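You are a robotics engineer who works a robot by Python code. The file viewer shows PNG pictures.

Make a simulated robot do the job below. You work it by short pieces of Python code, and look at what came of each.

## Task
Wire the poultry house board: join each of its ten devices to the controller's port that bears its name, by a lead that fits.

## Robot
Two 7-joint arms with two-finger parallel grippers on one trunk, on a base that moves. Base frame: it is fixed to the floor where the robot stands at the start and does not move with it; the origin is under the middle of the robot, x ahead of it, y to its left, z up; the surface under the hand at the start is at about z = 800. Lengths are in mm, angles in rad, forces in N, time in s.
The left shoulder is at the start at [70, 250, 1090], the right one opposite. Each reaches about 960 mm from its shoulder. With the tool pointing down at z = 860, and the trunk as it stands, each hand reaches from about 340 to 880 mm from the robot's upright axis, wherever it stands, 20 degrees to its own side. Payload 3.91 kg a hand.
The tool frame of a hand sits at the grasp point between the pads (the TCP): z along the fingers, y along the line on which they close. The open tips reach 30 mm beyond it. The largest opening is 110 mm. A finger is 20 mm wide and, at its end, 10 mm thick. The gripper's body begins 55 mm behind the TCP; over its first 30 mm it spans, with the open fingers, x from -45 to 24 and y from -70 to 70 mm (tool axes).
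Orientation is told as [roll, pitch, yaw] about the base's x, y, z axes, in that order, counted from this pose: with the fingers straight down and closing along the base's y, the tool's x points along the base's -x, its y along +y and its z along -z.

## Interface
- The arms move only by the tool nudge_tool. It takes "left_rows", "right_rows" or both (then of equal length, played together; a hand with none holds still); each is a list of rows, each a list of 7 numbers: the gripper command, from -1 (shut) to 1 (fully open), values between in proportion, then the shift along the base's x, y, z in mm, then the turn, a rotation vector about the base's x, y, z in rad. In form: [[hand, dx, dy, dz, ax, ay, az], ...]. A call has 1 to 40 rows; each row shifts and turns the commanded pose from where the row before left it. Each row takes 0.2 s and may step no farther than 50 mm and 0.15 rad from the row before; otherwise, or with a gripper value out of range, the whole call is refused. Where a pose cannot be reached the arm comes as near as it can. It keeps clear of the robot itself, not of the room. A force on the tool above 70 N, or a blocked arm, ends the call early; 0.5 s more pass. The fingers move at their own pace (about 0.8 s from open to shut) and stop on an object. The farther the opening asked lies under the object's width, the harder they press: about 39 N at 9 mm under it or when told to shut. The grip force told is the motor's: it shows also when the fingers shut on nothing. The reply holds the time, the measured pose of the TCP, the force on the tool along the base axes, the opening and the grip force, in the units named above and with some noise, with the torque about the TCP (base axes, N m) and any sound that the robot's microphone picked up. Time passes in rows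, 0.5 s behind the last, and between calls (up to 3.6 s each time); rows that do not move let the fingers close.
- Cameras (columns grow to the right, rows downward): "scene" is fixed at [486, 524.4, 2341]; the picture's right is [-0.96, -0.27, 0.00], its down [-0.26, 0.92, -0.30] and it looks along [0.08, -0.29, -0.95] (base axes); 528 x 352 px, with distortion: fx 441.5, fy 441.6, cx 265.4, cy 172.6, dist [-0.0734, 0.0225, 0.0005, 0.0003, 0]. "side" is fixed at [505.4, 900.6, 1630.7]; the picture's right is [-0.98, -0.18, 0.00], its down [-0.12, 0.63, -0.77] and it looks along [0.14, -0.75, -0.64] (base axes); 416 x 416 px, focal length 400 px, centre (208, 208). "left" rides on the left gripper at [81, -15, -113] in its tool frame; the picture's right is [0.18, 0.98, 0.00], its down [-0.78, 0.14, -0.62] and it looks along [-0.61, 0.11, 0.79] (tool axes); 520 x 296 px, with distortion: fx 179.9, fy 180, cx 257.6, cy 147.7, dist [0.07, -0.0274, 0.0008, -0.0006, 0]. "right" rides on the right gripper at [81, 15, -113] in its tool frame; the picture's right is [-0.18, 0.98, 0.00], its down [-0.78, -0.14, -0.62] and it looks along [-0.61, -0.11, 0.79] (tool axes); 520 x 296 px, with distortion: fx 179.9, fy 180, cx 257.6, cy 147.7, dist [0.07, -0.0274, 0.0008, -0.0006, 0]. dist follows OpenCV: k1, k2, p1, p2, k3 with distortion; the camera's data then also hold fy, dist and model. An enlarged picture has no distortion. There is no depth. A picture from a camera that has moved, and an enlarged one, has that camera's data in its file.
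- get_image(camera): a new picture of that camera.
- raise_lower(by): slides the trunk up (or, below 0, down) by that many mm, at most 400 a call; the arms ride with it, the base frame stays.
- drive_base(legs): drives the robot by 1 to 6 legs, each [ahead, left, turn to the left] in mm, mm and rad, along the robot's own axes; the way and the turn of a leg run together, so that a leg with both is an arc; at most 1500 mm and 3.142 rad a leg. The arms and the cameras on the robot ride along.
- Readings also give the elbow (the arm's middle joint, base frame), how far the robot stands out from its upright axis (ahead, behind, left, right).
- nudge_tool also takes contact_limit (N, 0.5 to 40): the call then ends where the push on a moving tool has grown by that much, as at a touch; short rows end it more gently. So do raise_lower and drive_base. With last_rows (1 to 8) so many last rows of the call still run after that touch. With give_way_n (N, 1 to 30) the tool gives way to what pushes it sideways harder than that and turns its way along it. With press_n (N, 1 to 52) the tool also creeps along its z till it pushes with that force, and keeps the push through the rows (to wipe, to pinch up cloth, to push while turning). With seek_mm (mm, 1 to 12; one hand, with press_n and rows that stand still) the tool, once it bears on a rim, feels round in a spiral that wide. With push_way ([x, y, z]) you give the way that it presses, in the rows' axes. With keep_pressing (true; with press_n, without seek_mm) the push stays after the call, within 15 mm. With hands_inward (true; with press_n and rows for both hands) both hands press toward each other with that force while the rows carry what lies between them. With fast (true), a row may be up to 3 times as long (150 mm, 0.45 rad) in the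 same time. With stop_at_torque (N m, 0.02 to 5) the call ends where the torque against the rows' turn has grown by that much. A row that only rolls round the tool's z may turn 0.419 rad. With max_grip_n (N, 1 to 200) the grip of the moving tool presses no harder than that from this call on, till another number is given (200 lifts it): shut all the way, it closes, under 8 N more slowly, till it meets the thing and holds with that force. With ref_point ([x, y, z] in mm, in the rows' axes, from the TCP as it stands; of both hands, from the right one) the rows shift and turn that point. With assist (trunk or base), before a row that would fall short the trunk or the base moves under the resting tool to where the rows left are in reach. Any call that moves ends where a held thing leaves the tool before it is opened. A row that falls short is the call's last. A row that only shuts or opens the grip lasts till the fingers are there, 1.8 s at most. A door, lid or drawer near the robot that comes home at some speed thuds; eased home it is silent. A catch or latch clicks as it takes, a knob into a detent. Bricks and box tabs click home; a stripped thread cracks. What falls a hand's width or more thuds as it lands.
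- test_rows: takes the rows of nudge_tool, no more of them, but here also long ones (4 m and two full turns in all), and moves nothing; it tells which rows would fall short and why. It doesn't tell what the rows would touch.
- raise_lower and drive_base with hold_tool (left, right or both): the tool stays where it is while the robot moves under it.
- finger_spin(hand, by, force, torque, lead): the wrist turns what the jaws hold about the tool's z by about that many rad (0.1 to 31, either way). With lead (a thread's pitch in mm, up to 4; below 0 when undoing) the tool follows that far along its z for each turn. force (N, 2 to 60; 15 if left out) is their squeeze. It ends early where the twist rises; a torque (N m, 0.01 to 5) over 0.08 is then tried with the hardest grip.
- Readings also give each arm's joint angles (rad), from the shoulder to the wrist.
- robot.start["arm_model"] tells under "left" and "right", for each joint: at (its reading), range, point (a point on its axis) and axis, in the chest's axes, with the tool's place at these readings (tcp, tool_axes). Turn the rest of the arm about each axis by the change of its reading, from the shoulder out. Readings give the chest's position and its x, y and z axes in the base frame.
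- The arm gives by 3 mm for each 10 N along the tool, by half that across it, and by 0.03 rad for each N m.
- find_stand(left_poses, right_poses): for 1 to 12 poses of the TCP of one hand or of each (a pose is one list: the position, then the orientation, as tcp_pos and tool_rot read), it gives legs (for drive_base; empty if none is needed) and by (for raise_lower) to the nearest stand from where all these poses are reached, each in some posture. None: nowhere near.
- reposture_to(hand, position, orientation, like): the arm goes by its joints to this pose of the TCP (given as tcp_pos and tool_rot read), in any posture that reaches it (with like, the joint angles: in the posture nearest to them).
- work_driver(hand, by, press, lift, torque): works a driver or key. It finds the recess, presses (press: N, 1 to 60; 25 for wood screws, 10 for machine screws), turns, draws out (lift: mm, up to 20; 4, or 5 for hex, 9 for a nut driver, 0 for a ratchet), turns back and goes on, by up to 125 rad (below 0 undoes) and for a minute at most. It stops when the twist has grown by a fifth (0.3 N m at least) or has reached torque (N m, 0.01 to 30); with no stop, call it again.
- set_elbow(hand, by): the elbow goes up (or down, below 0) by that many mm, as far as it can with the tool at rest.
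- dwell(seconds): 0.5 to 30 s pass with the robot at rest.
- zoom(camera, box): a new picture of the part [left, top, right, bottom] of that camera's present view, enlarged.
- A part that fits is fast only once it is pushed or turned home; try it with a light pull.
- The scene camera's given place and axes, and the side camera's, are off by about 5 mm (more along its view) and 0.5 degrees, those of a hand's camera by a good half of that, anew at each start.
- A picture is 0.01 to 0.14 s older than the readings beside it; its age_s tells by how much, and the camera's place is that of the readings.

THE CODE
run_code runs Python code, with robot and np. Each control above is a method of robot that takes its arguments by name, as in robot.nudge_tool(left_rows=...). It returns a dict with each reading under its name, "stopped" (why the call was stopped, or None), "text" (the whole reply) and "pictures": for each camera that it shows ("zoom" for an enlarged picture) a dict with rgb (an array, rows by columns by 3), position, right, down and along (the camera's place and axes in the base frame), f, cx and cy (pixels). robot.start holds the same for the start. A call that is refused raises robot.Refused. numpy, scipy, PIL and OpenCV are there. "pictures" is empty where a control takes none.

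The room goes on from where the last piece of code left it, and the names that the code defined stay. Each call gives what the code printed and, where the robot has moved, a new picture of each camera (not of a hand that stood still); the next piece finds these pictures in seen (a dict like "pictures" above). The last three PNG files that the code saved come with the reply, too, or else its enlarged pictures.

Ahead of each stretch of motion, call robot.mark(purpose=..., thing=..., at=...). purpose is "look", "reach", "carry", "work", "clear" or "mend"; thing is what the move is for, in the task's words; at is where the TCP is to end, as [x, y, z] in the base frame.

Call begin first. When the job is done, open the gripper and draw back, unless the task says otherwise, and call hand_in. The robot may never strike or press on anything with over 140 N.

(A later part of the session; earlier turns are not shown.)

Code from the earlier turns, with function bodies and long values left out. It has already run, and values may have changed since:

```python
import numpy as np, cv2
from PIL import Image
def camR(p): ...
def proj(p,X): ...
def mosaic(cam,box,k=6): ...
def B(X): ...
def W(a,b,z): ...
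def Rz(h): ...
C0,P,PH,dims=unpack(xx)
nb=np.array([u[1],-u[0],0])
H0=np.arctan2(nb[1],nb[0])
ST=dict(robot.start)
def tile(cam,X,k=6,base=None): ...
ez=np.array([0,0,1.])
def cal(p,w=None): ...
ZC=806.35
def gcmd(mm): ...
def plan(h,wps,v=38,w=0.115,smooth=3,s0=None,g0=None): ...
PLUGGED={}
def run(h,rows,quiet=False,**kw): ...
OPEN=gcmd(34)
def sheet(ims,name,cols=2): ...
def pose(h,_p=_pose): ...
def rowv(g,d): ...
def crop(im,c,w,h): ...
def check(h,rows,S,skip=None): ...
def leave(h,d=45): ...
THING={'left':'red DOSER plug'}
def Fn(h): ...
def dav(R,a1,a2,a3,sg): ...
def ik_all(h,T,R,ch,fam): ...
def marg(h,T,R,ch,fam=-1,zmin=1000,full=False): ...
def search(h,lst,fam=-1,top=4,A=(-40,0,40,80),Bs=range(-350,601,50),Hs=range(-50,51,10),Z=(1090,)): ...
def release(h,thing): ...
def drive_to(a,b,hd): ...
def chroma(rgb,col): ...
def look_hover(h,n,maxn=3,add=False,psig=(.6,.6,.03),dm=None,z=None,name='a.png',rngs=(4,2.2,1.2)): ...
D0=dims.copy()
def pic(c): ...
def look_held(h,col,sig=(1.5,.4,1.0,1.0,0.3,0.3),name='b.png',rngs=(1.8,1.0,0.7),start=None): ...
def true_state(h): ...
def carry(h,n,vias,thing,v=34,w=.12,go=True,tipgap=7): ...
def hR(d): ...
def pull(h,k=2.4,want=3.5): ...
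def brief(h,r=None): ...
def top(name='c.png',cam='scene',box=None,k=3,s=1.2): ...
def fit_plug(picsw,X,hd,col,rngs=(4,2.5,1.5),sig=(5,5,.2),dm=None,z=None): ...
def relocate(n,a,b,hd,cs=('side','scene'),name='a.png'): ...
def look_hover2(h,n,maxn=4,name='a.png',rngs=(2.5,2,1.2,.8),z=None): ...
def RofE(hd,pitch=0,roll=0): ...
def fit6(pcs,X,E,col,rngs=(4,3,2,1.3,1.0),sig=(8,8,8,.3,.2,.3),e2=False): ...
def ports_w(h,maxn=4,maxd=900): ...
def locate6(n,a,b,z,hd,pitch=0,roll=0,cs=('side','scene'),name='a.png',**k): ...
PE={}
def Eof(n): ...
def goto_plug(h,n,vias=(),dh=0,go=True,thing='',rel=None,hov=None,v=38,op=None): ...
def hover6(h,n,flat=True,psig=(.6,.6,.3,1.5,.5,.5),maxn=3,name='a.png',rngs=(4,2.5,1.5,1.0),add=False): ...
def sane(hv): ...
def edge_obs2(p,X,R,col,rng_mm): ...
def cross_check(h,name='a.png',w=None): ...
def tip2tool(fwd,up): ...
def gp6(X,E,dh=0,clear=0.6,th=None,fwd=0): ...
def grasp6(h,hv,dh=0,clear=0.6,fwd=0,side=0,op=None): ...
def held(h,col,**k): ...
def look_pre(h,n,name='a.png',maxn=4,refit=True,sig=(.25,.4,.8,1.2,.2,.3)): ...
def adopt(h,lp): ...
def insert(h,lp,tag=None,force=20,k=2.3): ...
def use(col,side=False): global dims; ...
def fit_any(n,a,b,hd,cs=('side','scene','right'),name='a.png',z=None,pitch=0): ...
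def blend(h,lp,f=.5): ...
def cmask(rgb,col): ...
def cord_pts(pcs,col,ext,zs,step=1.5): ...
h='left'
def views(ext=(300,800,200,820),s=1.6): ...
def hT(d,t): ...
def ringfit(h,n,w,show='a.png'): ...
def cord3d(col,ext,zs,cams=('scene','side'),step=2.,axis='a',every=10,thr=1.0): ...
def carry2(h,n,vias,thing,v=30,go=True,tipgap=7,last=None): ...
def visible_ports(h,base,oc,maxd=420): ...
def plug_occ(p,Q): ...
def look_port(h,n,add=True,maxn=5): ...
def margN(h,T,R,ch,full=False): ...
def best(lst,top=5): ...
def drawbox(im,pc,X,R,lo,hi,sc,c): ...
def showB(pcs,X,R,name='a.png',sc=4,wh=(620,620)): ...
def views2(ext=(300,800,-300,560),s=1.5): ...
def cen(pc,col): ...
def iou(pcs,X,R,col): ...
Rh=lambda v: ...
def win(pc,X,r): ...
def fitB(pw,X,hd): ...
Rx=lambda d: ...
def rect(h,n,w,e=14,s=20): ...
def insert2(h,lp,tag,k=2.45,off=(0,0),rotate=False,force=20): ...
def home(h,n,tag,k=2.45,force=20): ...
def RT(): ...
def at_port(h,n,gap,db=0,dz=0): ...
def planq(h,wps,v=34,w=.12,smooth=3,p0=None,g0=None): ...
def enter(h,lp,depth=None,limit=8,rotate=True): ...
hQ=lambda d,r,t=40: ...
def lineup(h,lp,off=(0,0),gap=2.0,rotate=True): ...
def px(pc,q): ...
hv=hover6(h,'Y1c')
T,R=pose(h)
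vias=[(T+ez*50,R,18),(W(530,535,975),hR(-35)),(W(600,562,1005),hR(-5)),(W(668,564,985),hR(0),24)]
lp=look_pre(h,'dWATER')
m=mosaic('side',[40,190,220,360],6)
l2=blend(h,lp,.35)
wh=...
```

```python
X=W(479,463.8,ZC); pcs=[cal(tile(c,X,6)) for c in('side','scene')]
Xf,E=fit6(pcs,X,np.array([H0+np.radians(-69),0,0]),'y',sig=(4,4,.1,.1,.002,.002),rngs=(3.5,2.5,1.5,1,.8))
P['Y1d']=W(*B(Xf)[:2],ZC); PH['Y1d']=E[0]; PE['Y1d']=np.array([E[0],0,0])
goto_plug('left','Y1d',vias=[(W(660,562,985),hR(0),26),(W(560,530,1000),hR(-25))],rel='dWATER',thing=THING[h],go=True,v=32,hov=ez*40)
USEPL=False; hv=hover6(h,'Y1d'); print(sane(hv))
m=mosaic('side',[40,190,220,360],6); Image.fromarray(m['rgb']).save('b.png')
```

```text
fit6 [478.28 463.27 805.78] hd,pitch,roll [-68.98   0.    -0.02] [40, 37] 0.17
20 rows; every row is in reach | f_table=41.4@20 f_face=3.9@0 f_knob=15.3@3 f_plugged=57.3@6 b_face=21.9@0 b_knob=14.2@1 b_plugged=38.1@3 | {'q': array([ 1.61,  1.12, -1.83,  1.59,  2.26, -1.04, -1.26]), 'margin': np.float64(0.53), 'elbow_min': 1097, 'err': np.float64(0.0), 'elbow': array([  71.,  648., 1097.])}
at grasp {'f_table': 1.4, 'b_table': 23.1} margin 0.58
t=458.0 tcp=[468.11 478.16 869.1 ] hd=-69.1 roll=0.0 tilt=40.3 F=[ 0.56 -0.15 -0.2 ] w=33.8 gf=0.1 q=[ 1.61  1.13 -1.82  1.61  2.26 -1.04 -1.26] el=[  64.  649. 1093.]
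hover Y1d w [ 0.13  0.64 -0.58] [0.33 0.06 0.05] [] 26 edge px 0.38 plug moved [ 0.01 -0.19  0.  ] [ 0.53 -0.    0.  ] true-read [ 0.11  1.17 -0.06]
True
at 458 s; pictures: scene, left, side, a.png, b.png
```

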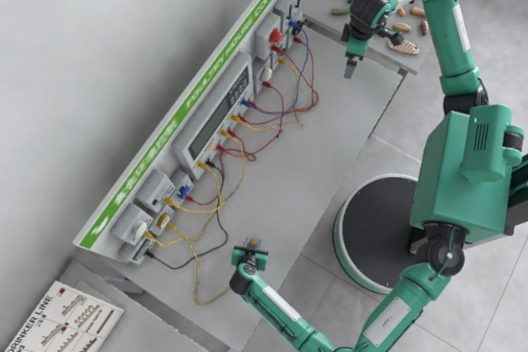

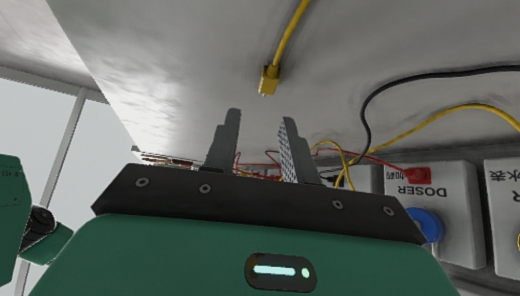

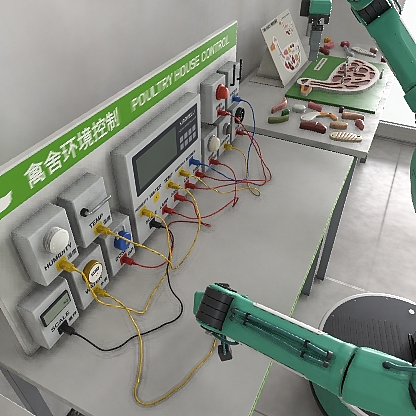

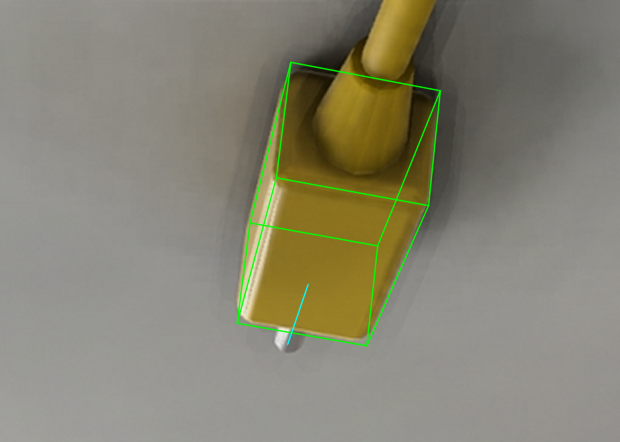

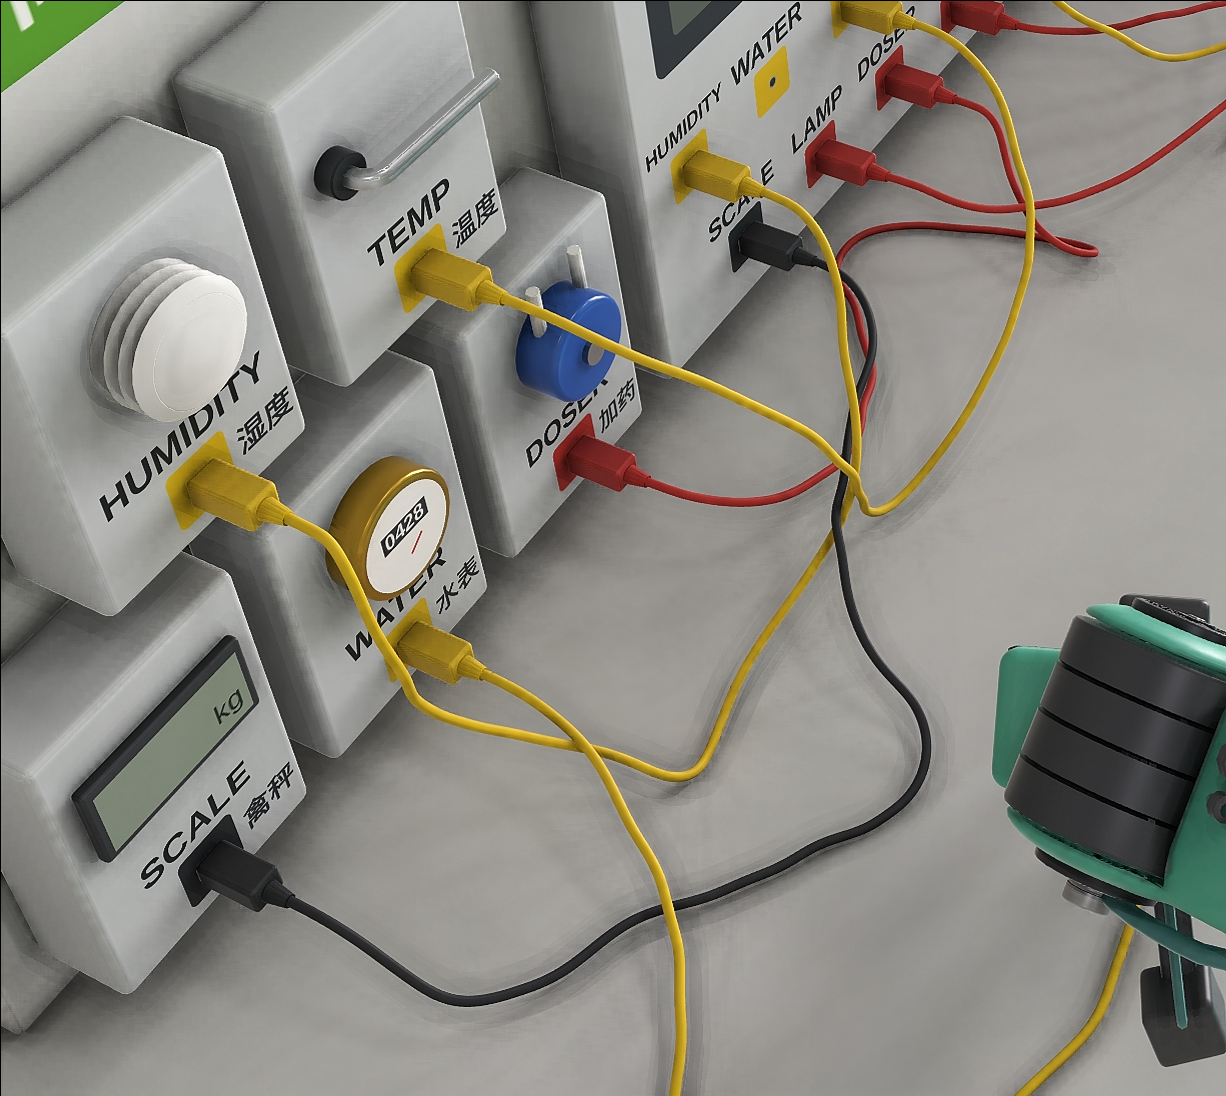

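```python
grasp6(h,hv,clear=0.9); p=held(h,'y')
if 13<ST['left_grip_width']<14.6:
    T,R=pose(h); USEPL=True
    carry(h,'cWATER',[(T+ez*45,R,18),(W(500,370,980),hR(-40)),(W(610,290,1000),hR(-8))],THING[h],v=30,tipgap=6.5)
    lp=look_pre(h,'cWATER'); top('c.png')
```

```text
{'f_table': (0.9, 6)}
t=459.9 tcp=[472.08 478.46 829.5 ] hd=-68.3 roll=-0.2 tilt=39.9 F=[-0.4  0.3  0.4] w=14.0 gf=38.9 q=[ 1.55  1.1  -1.84  1.58  2.26 -0.98 -1.3 ] el=[  74.  645. 1082.]
inhand n 44 rms 0.78 v [-0.14  0.44 -0.3   0.02 -0.02  0.04] tool [ 1.63  0.23 28.45] rot vs nominal [ 0.02  0.05 -0.06]
held: rel [  2.91 -23.13 154.9 ] plug centre from fingertip centre (fwd,side,up) [-2.14  0.44 -1.2 ] rot [ 0.04  0.02 -0.02] tilt 39.91 z-ZC 0.86
20 rows; every row is in reach | f_table=1.6@0 f_face=24.4@20 f_plugged=42.2@20 b_table=23.3@0 b_face=42.2@20 b_plugged=44.4@20 | {'q': array([ 1.87,  0.38, -2.03,  1.39,  1.35, -0.79,  0.94]), 'margin': np.float64(0.53), 'elbow_min': 1083, 'err': np.float64(0.0), 'elbow': array([ 292.,  479., 1198.])}
t=464.9 tcp=[713.87 280.57 958.3 ] hd=-0.2 roll=0.4 tilt=40.1 F=[-0.59 -0.48  0.1 ] w=13.9 gf=38.8 q=[ 1.87  0.39 -2.01  1.41  1.33 -0.8   0.94] el=[ 291.  482. 1197.]
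view [ 0.39 -0.35 -0.93] [-0.81 -0.79  0.34] [('cTEMP', 18), ('cHUM', 19), ('cLAMP', 22), ('cAMM', 19)] 0.38
inhand n 47 rms 0.88 v [-0.11  0.02 -0.14 -0.69  0.03 -0.18] tool [ 1.61  0.19 30.88] rot vs nominal [-0.3  -0.67 -0.07]
tip-port: table fit [-4.34 -0.06 -0.71] refit [-4.45 -0.02 -0.52] rot [ 0.27 -0.09 -0.27] [ 0.09 -0.78 -0.25]
at 465 s; pictures: scene, left, side, b.png, a.png, c.png
```

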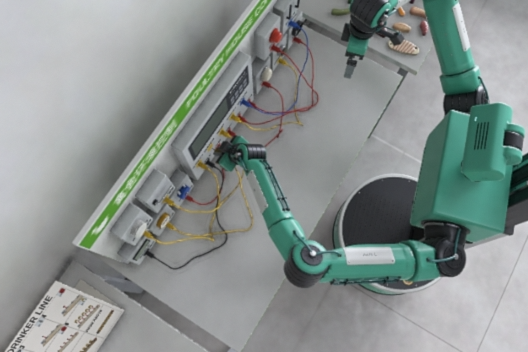

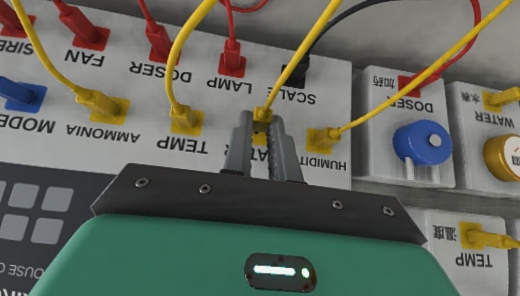

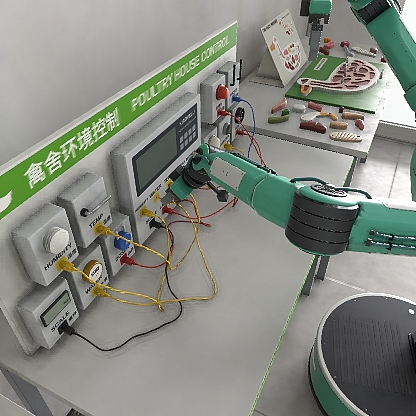

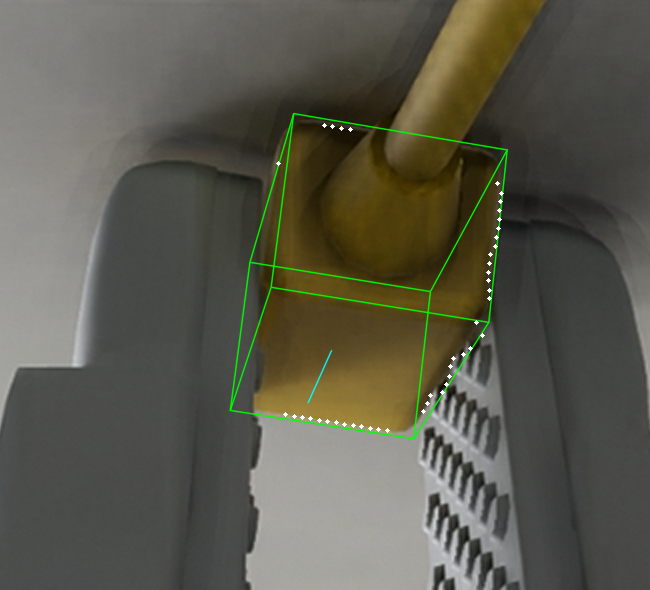

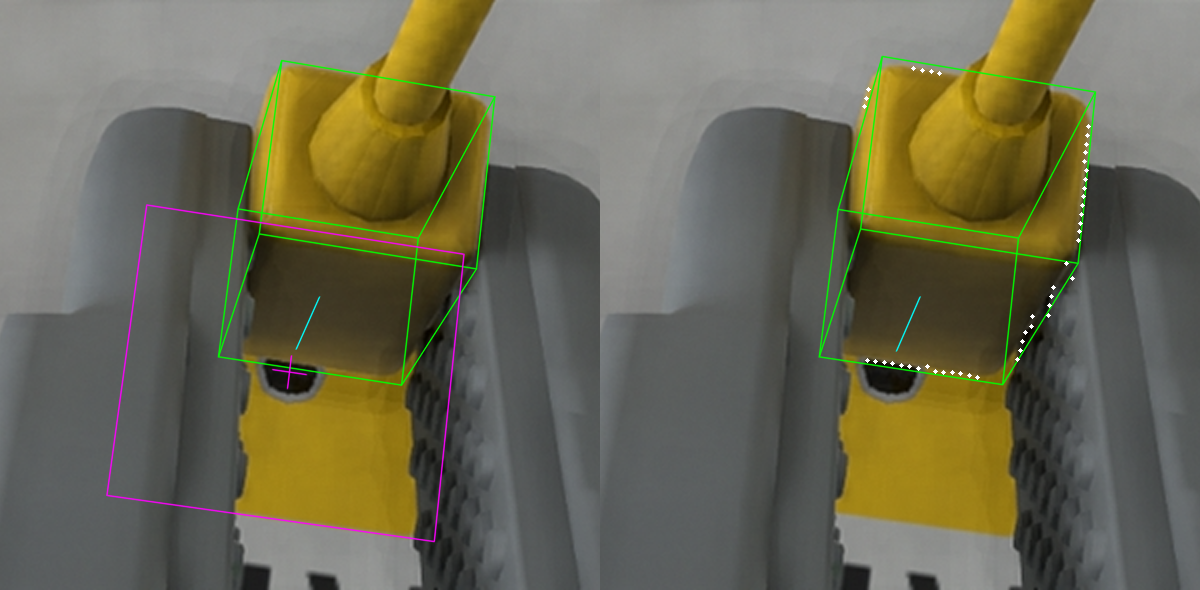

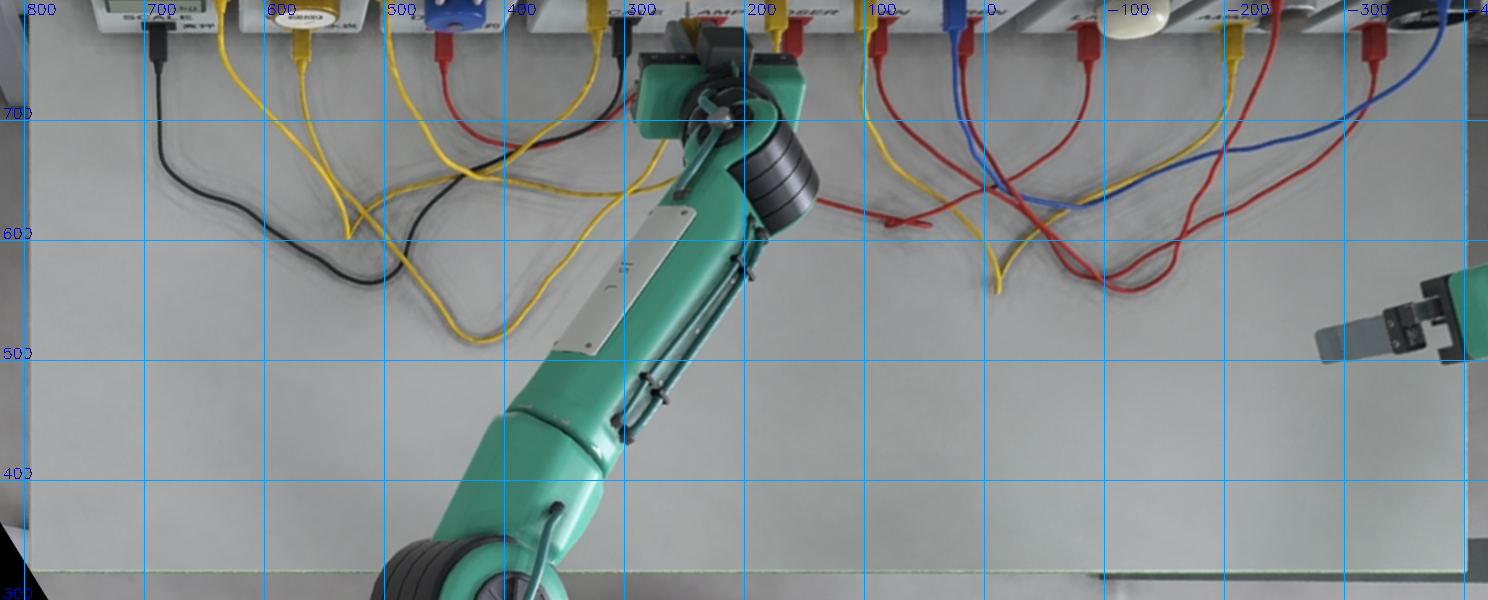

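```python
l2=blend(h,lp); wh=lineup(h,l2,off=(.15,0),gap=2.2,rotate=False)
if np.hypot(wh['dtip'][1]-.15,wh['dtip'][2])<2.2: ok,wh=insert2(h,wh,'Y1',off=(.2,0.0),k=2.5)
print(len(PLUGGED),PLUGGED)
```

```text
view [ 0.53 -1.12 -0.99] [-1.43 -0.79  0.48] [('cTEMP', 18), ('cHUM', 19), ('cLAMP', 22)] 0.36
front-port [-16.55   0.67  -0.64] tip-port [-2.55  0.62 -0.53] rot [ 0.2  -0.42 -0.2 ]
t=468.6 tcp=[730.2  281.27 959.9 ] hd=0.2 roll=0.5 tilt=39.7 F=[-0.22  1.5   0.7 ] w=13.9 gf=39.2 q=[ 1.84  0.36 -2.    1.34  1.36 -0.81  0.9 ] el=[ 298.  471. 1190.]
   !! ['stopped in row 13 (left hand): the force on the tool changed by as much as was asked; the commanded pose now l']
view [ 0.66  0.27 -0.76] [-0.11 -0.05  0.24] [('cTEMP', 18), ('cHUM', 19), ('cLAMP', 22)] 0.31
front-port [-3.57  0.55 -0.38] tip-port [10.43  0.59 -0.37] rot [ 0.43 -0.05  0.16]
t=470.4 tcp=[735.44 281.51 958.8 ] hd=-0.2 roll=0.2 tilt=39.1 F=[-19.13   3.29  -1.3 ] w=13.9 gf=39.3 q=[ 1.83  0.34 -1.98  1.29  1.39 -0.82  0.85] el=[ 303.  466. 1186.]
   !! ['heard: snap']
snap True
pulled 9.1 F [3.13 2.14 0.9 ] None []
view [-0.38  0.13 -1.38] [-0.17 -1.65  0.76] [('cTEMP', 18), ('cHUM', 19), ('cLAMP', 22)] 0.41
front-port [ 1.26  0.49 -0.46] tip-port [15.26  0.54 -0.38] rot [ 0.11 -0.31  0.21]
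HOME
20 {'cDOSER': 'R2b', 'dDOSER': 'R2a', 'cSCALE': 'Ka', 'dSCALE': 'Kb', 'cHUM': 'Y3b', 'dHUM': 'Y3a', 'cAMM': 'Y2b', 'dAMM': 'Y2a', 'cLAMP': 'R1', 'dLAMP': 'R1', 'cFAN': 'R3', 'dFAN': 'R3', 'dMODEM': 'B', 'cMODEM': 'B', 'cSIREN': 'R4', 'dSIREN': 'R4', 'dTEMP': 'Y4', 'cTEMP': 'Y4', 'dWATER': 'Y1', 'cWATER': 'Y1'}
at 472 s; pictures: scene, left, side, a.png
```

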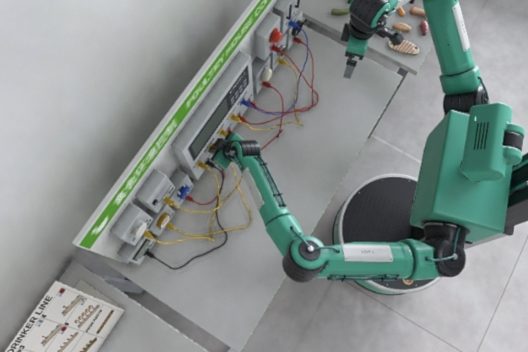

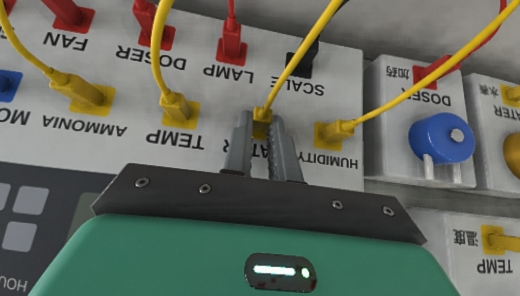

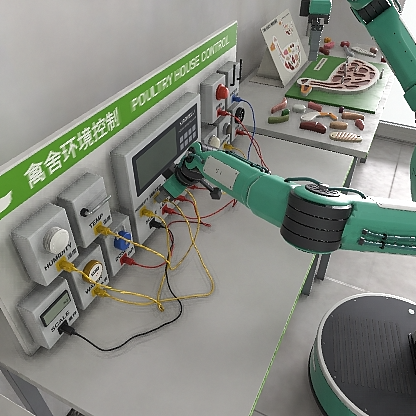

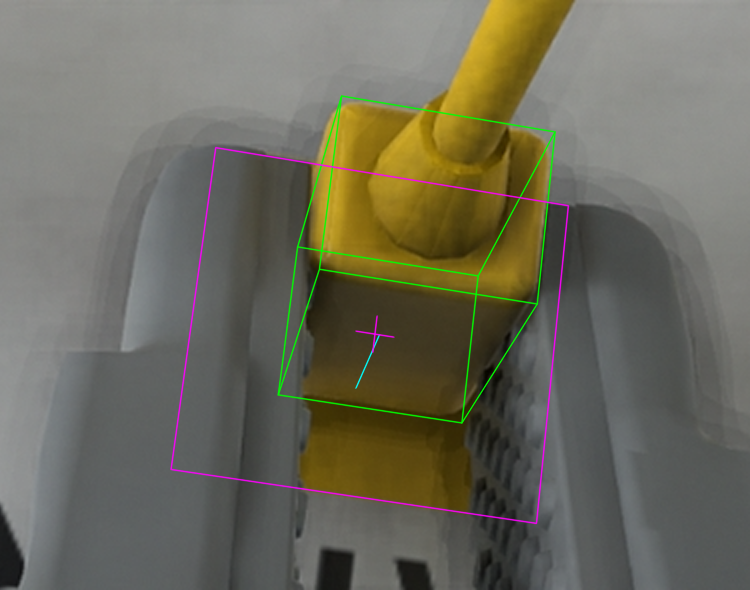

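```python
Tf=W(450,260,1080)
rows,S=plan(h,[leave(h),(Tf,hR(0),gcmd(80),34)],g0=OPEN); check(h,rows,S,'cWATER')
robot.mark(purpose='clear',thing=THING[h],at=Tf.tolist())
run(h,[rowv(OPEN,0*nb)],quiet=True); run(h,rows)
top('c.png')
m=mosaic('side',[0,40,290,380],4); Image.fromarray(m['rgb']).save('b.png')
# flush check: seated model drawn on a zoom of each plug
use('r'); outs=[]
order=['cHUM','cWATER','cTEMP','cAMM','cMODEM','cSCALE','cLAMP','cDOSER','cFAN','cSIREN','dHUM','dWATER','dTEMP','dAMM','dMODEM','dSCALE','dLAMP','dDOSER','dFAN','dSIREN']
for n in order:
    X=P[n]-nb*13.7; pc=cal(tile('side',X,6)); pxmm=pc['f']/((X-pc['position'])@camR(pc)[:,2]); sc=4.6/pxmm
    im=cv2.resize(pc['rgb'],None,fx=sc,fy=sc,interpolation=cv2.INTER_CUBIC); drawbox(im,pc,X,Rz(H0),-D0/2,D0/2,sc,(0,255,0))
    im=np.ascontiguousarray(crop(im,proj(pc,X+nb*6+ez*8)*sc,380,330)); cv2.putText(im,n,(4,18),0,.6,(0,0,255),2); outs.append(im)
sheet(outs,'a.png',5)
```

```text
13 rows; every row is in reach | f_face=3.6@0 f_plugged=31.3@0 b_face=21.4@0 b_plugged=30.4@0 | {'q': array([ 2.25,  0.77, -1.93,  2.23,  1.36, -1.12,  1.29]), 'margin': np.float64(0.28), 'elbow_min': 1185, 'err': np.float64(0.0), 'elbow': array([ 138.,  573., 1280.])}
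t=476.1 tcp=[ 447.56  259.9  1080.8 ] hd=-0.1 roll=-0.0 tilt=39.9 F=[-0.18  0.26  0.6 ] w=79.6 gf=0.0 q=[ 2.26  0.77 -1.92  2.24  1.36 -1.13  1.29] el=[ 135.  571. 1282.]
at 476 s; pictures: scene, left, side, c.png, b.png, a.png
```

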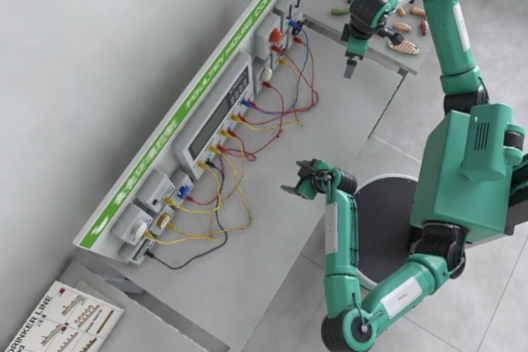

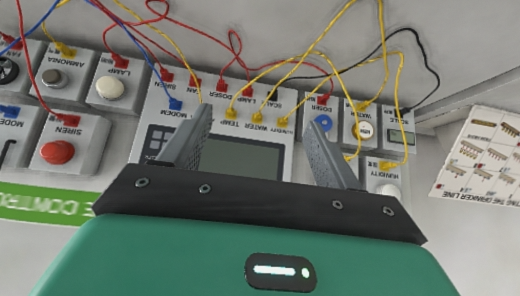

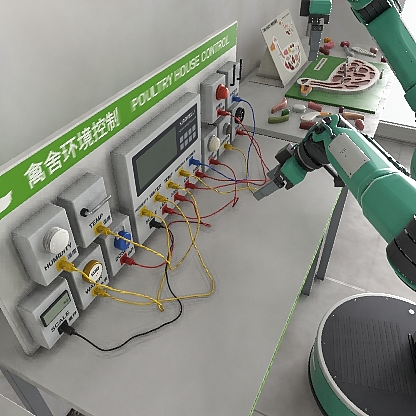

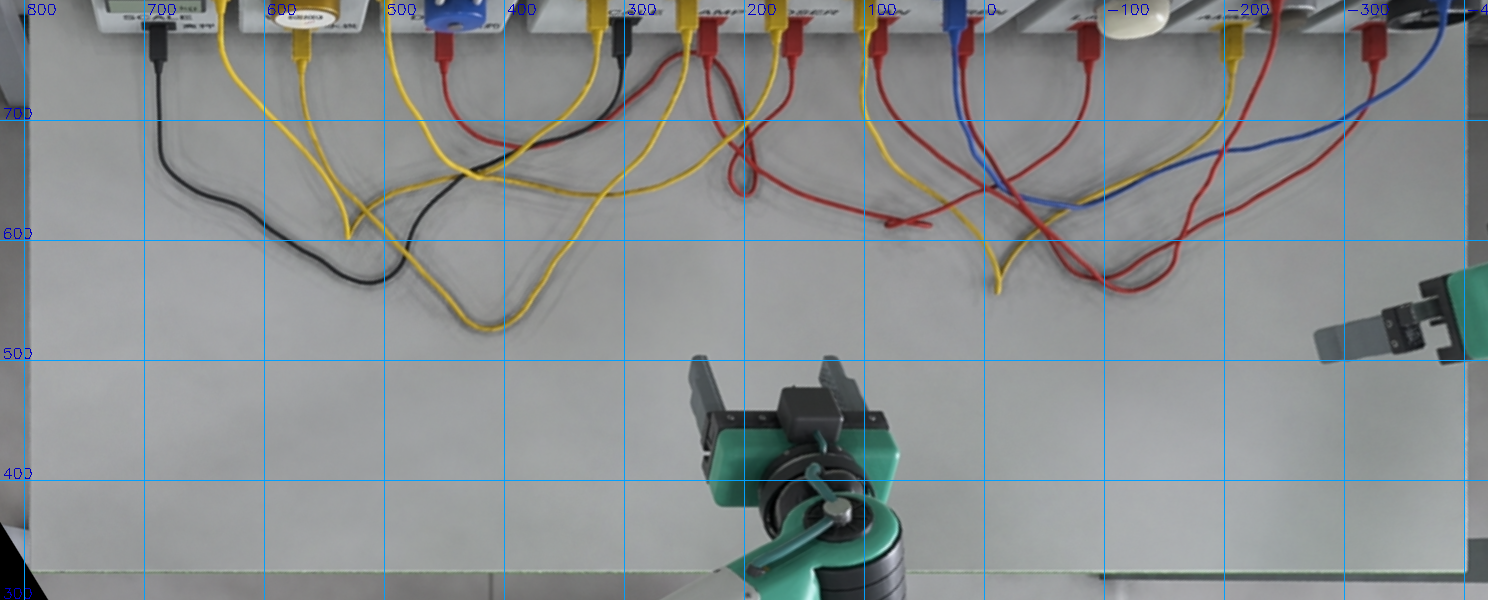

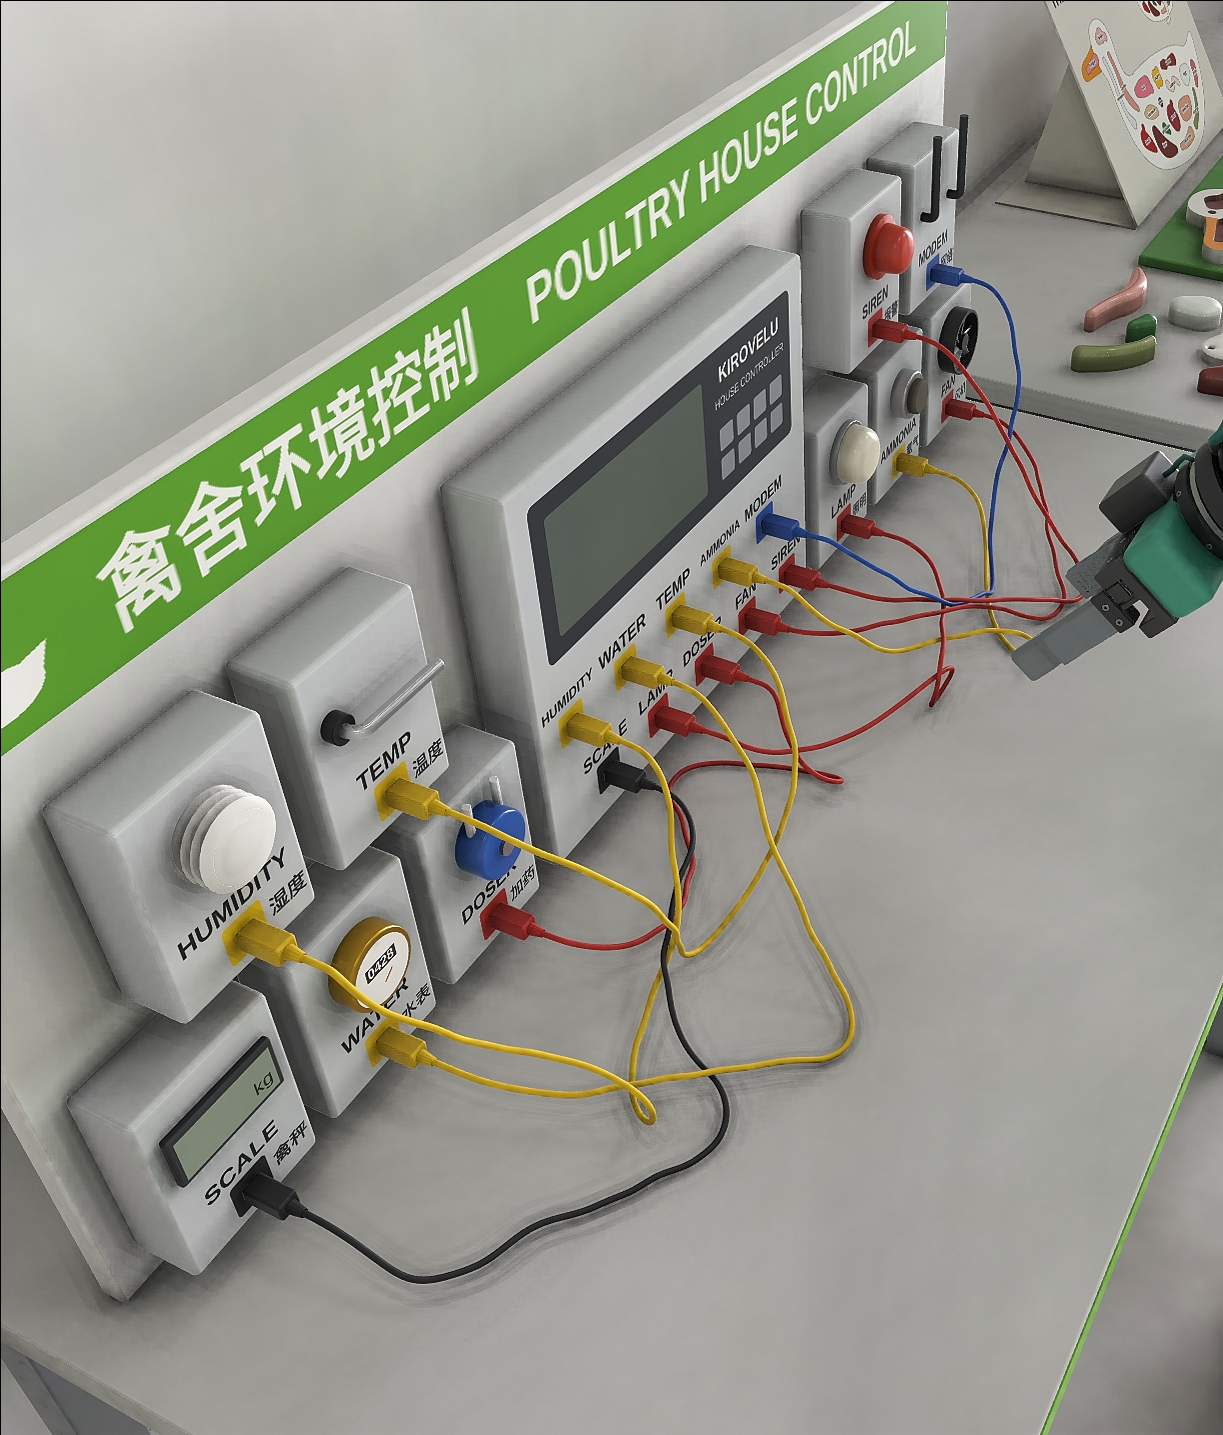

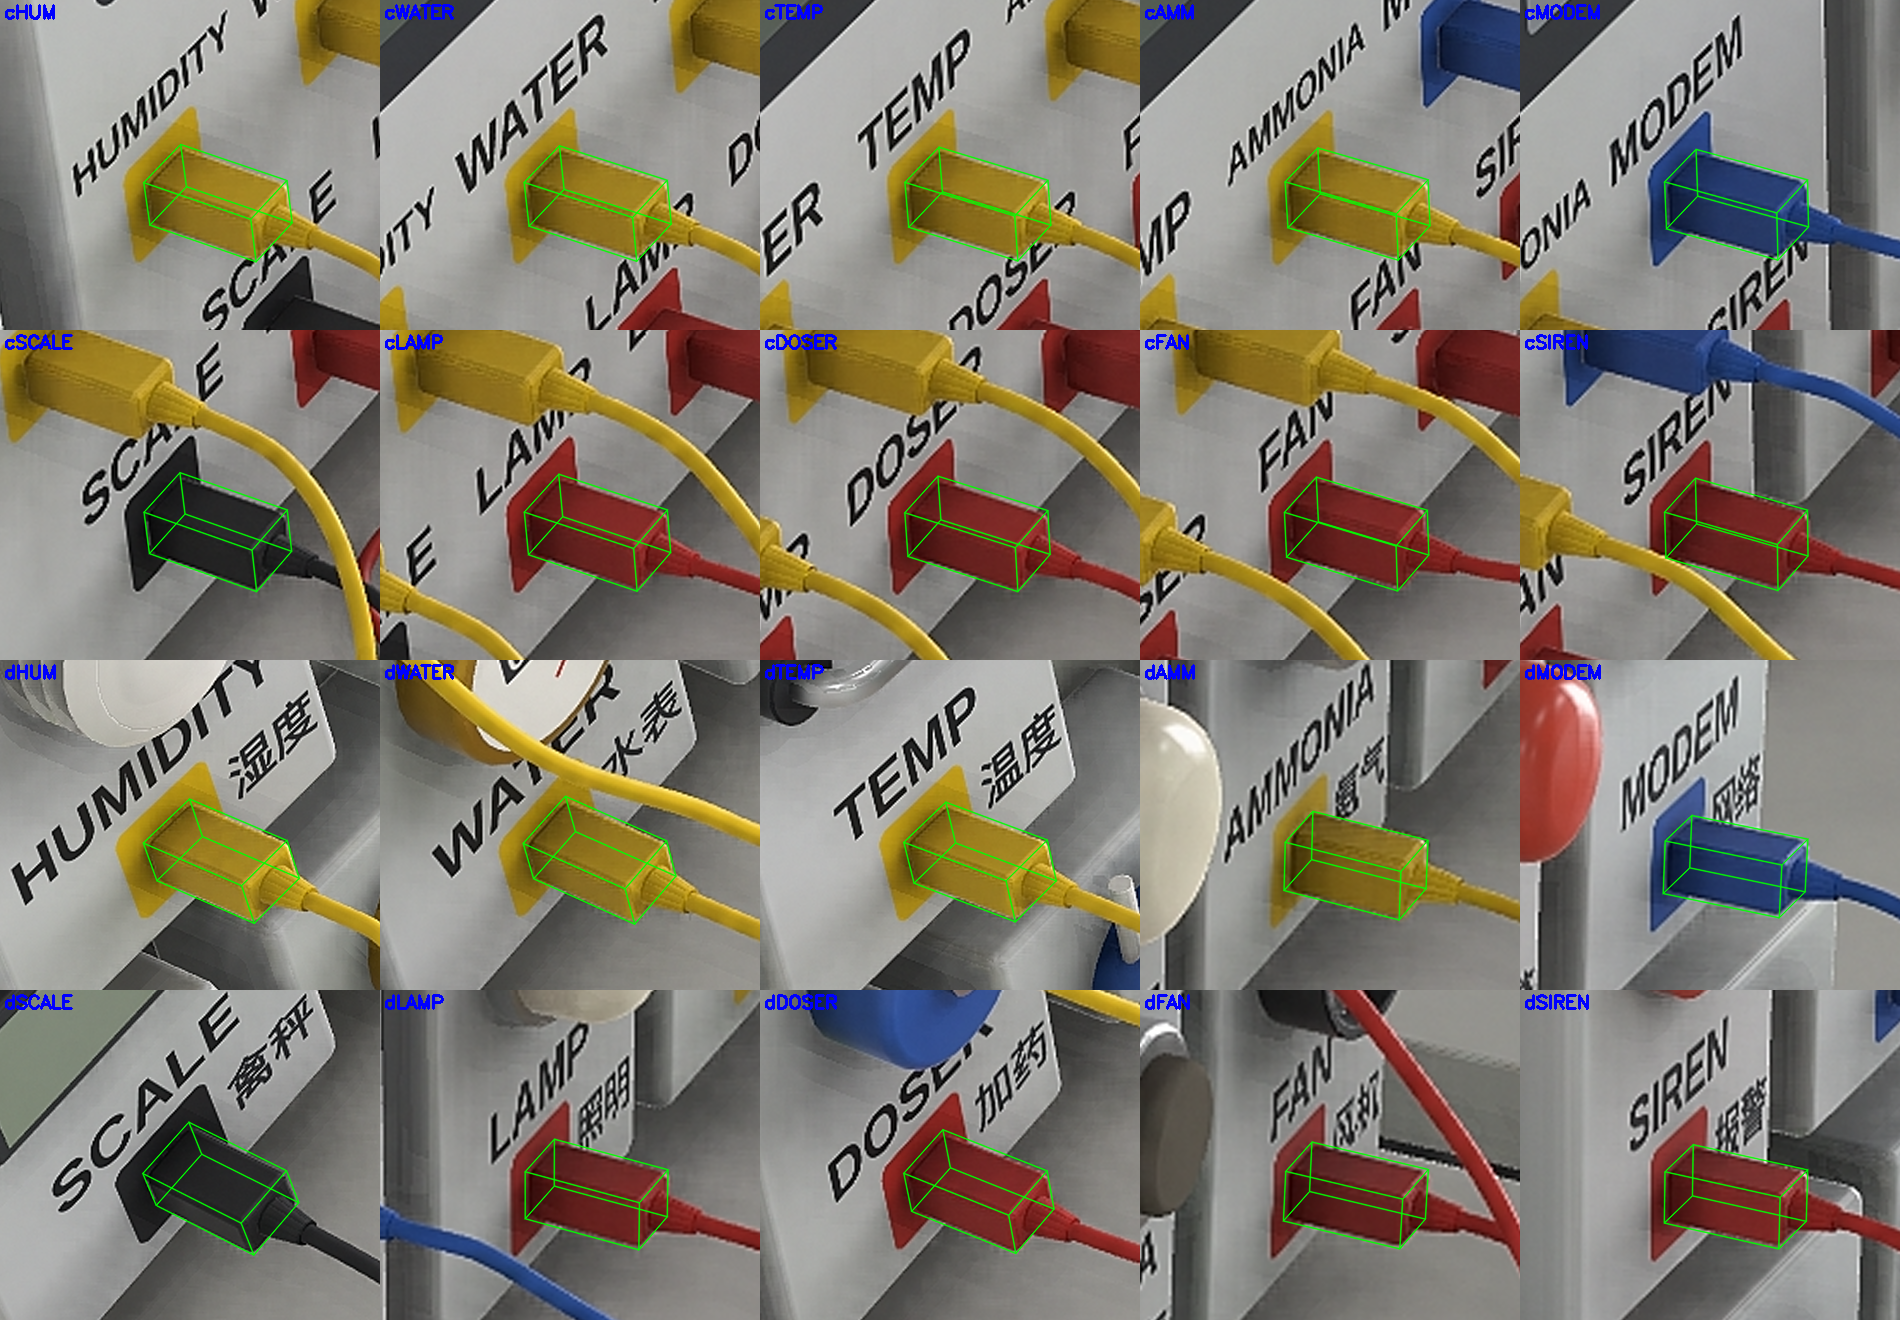

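Request:
hand_in()

```text
Handed in.
```

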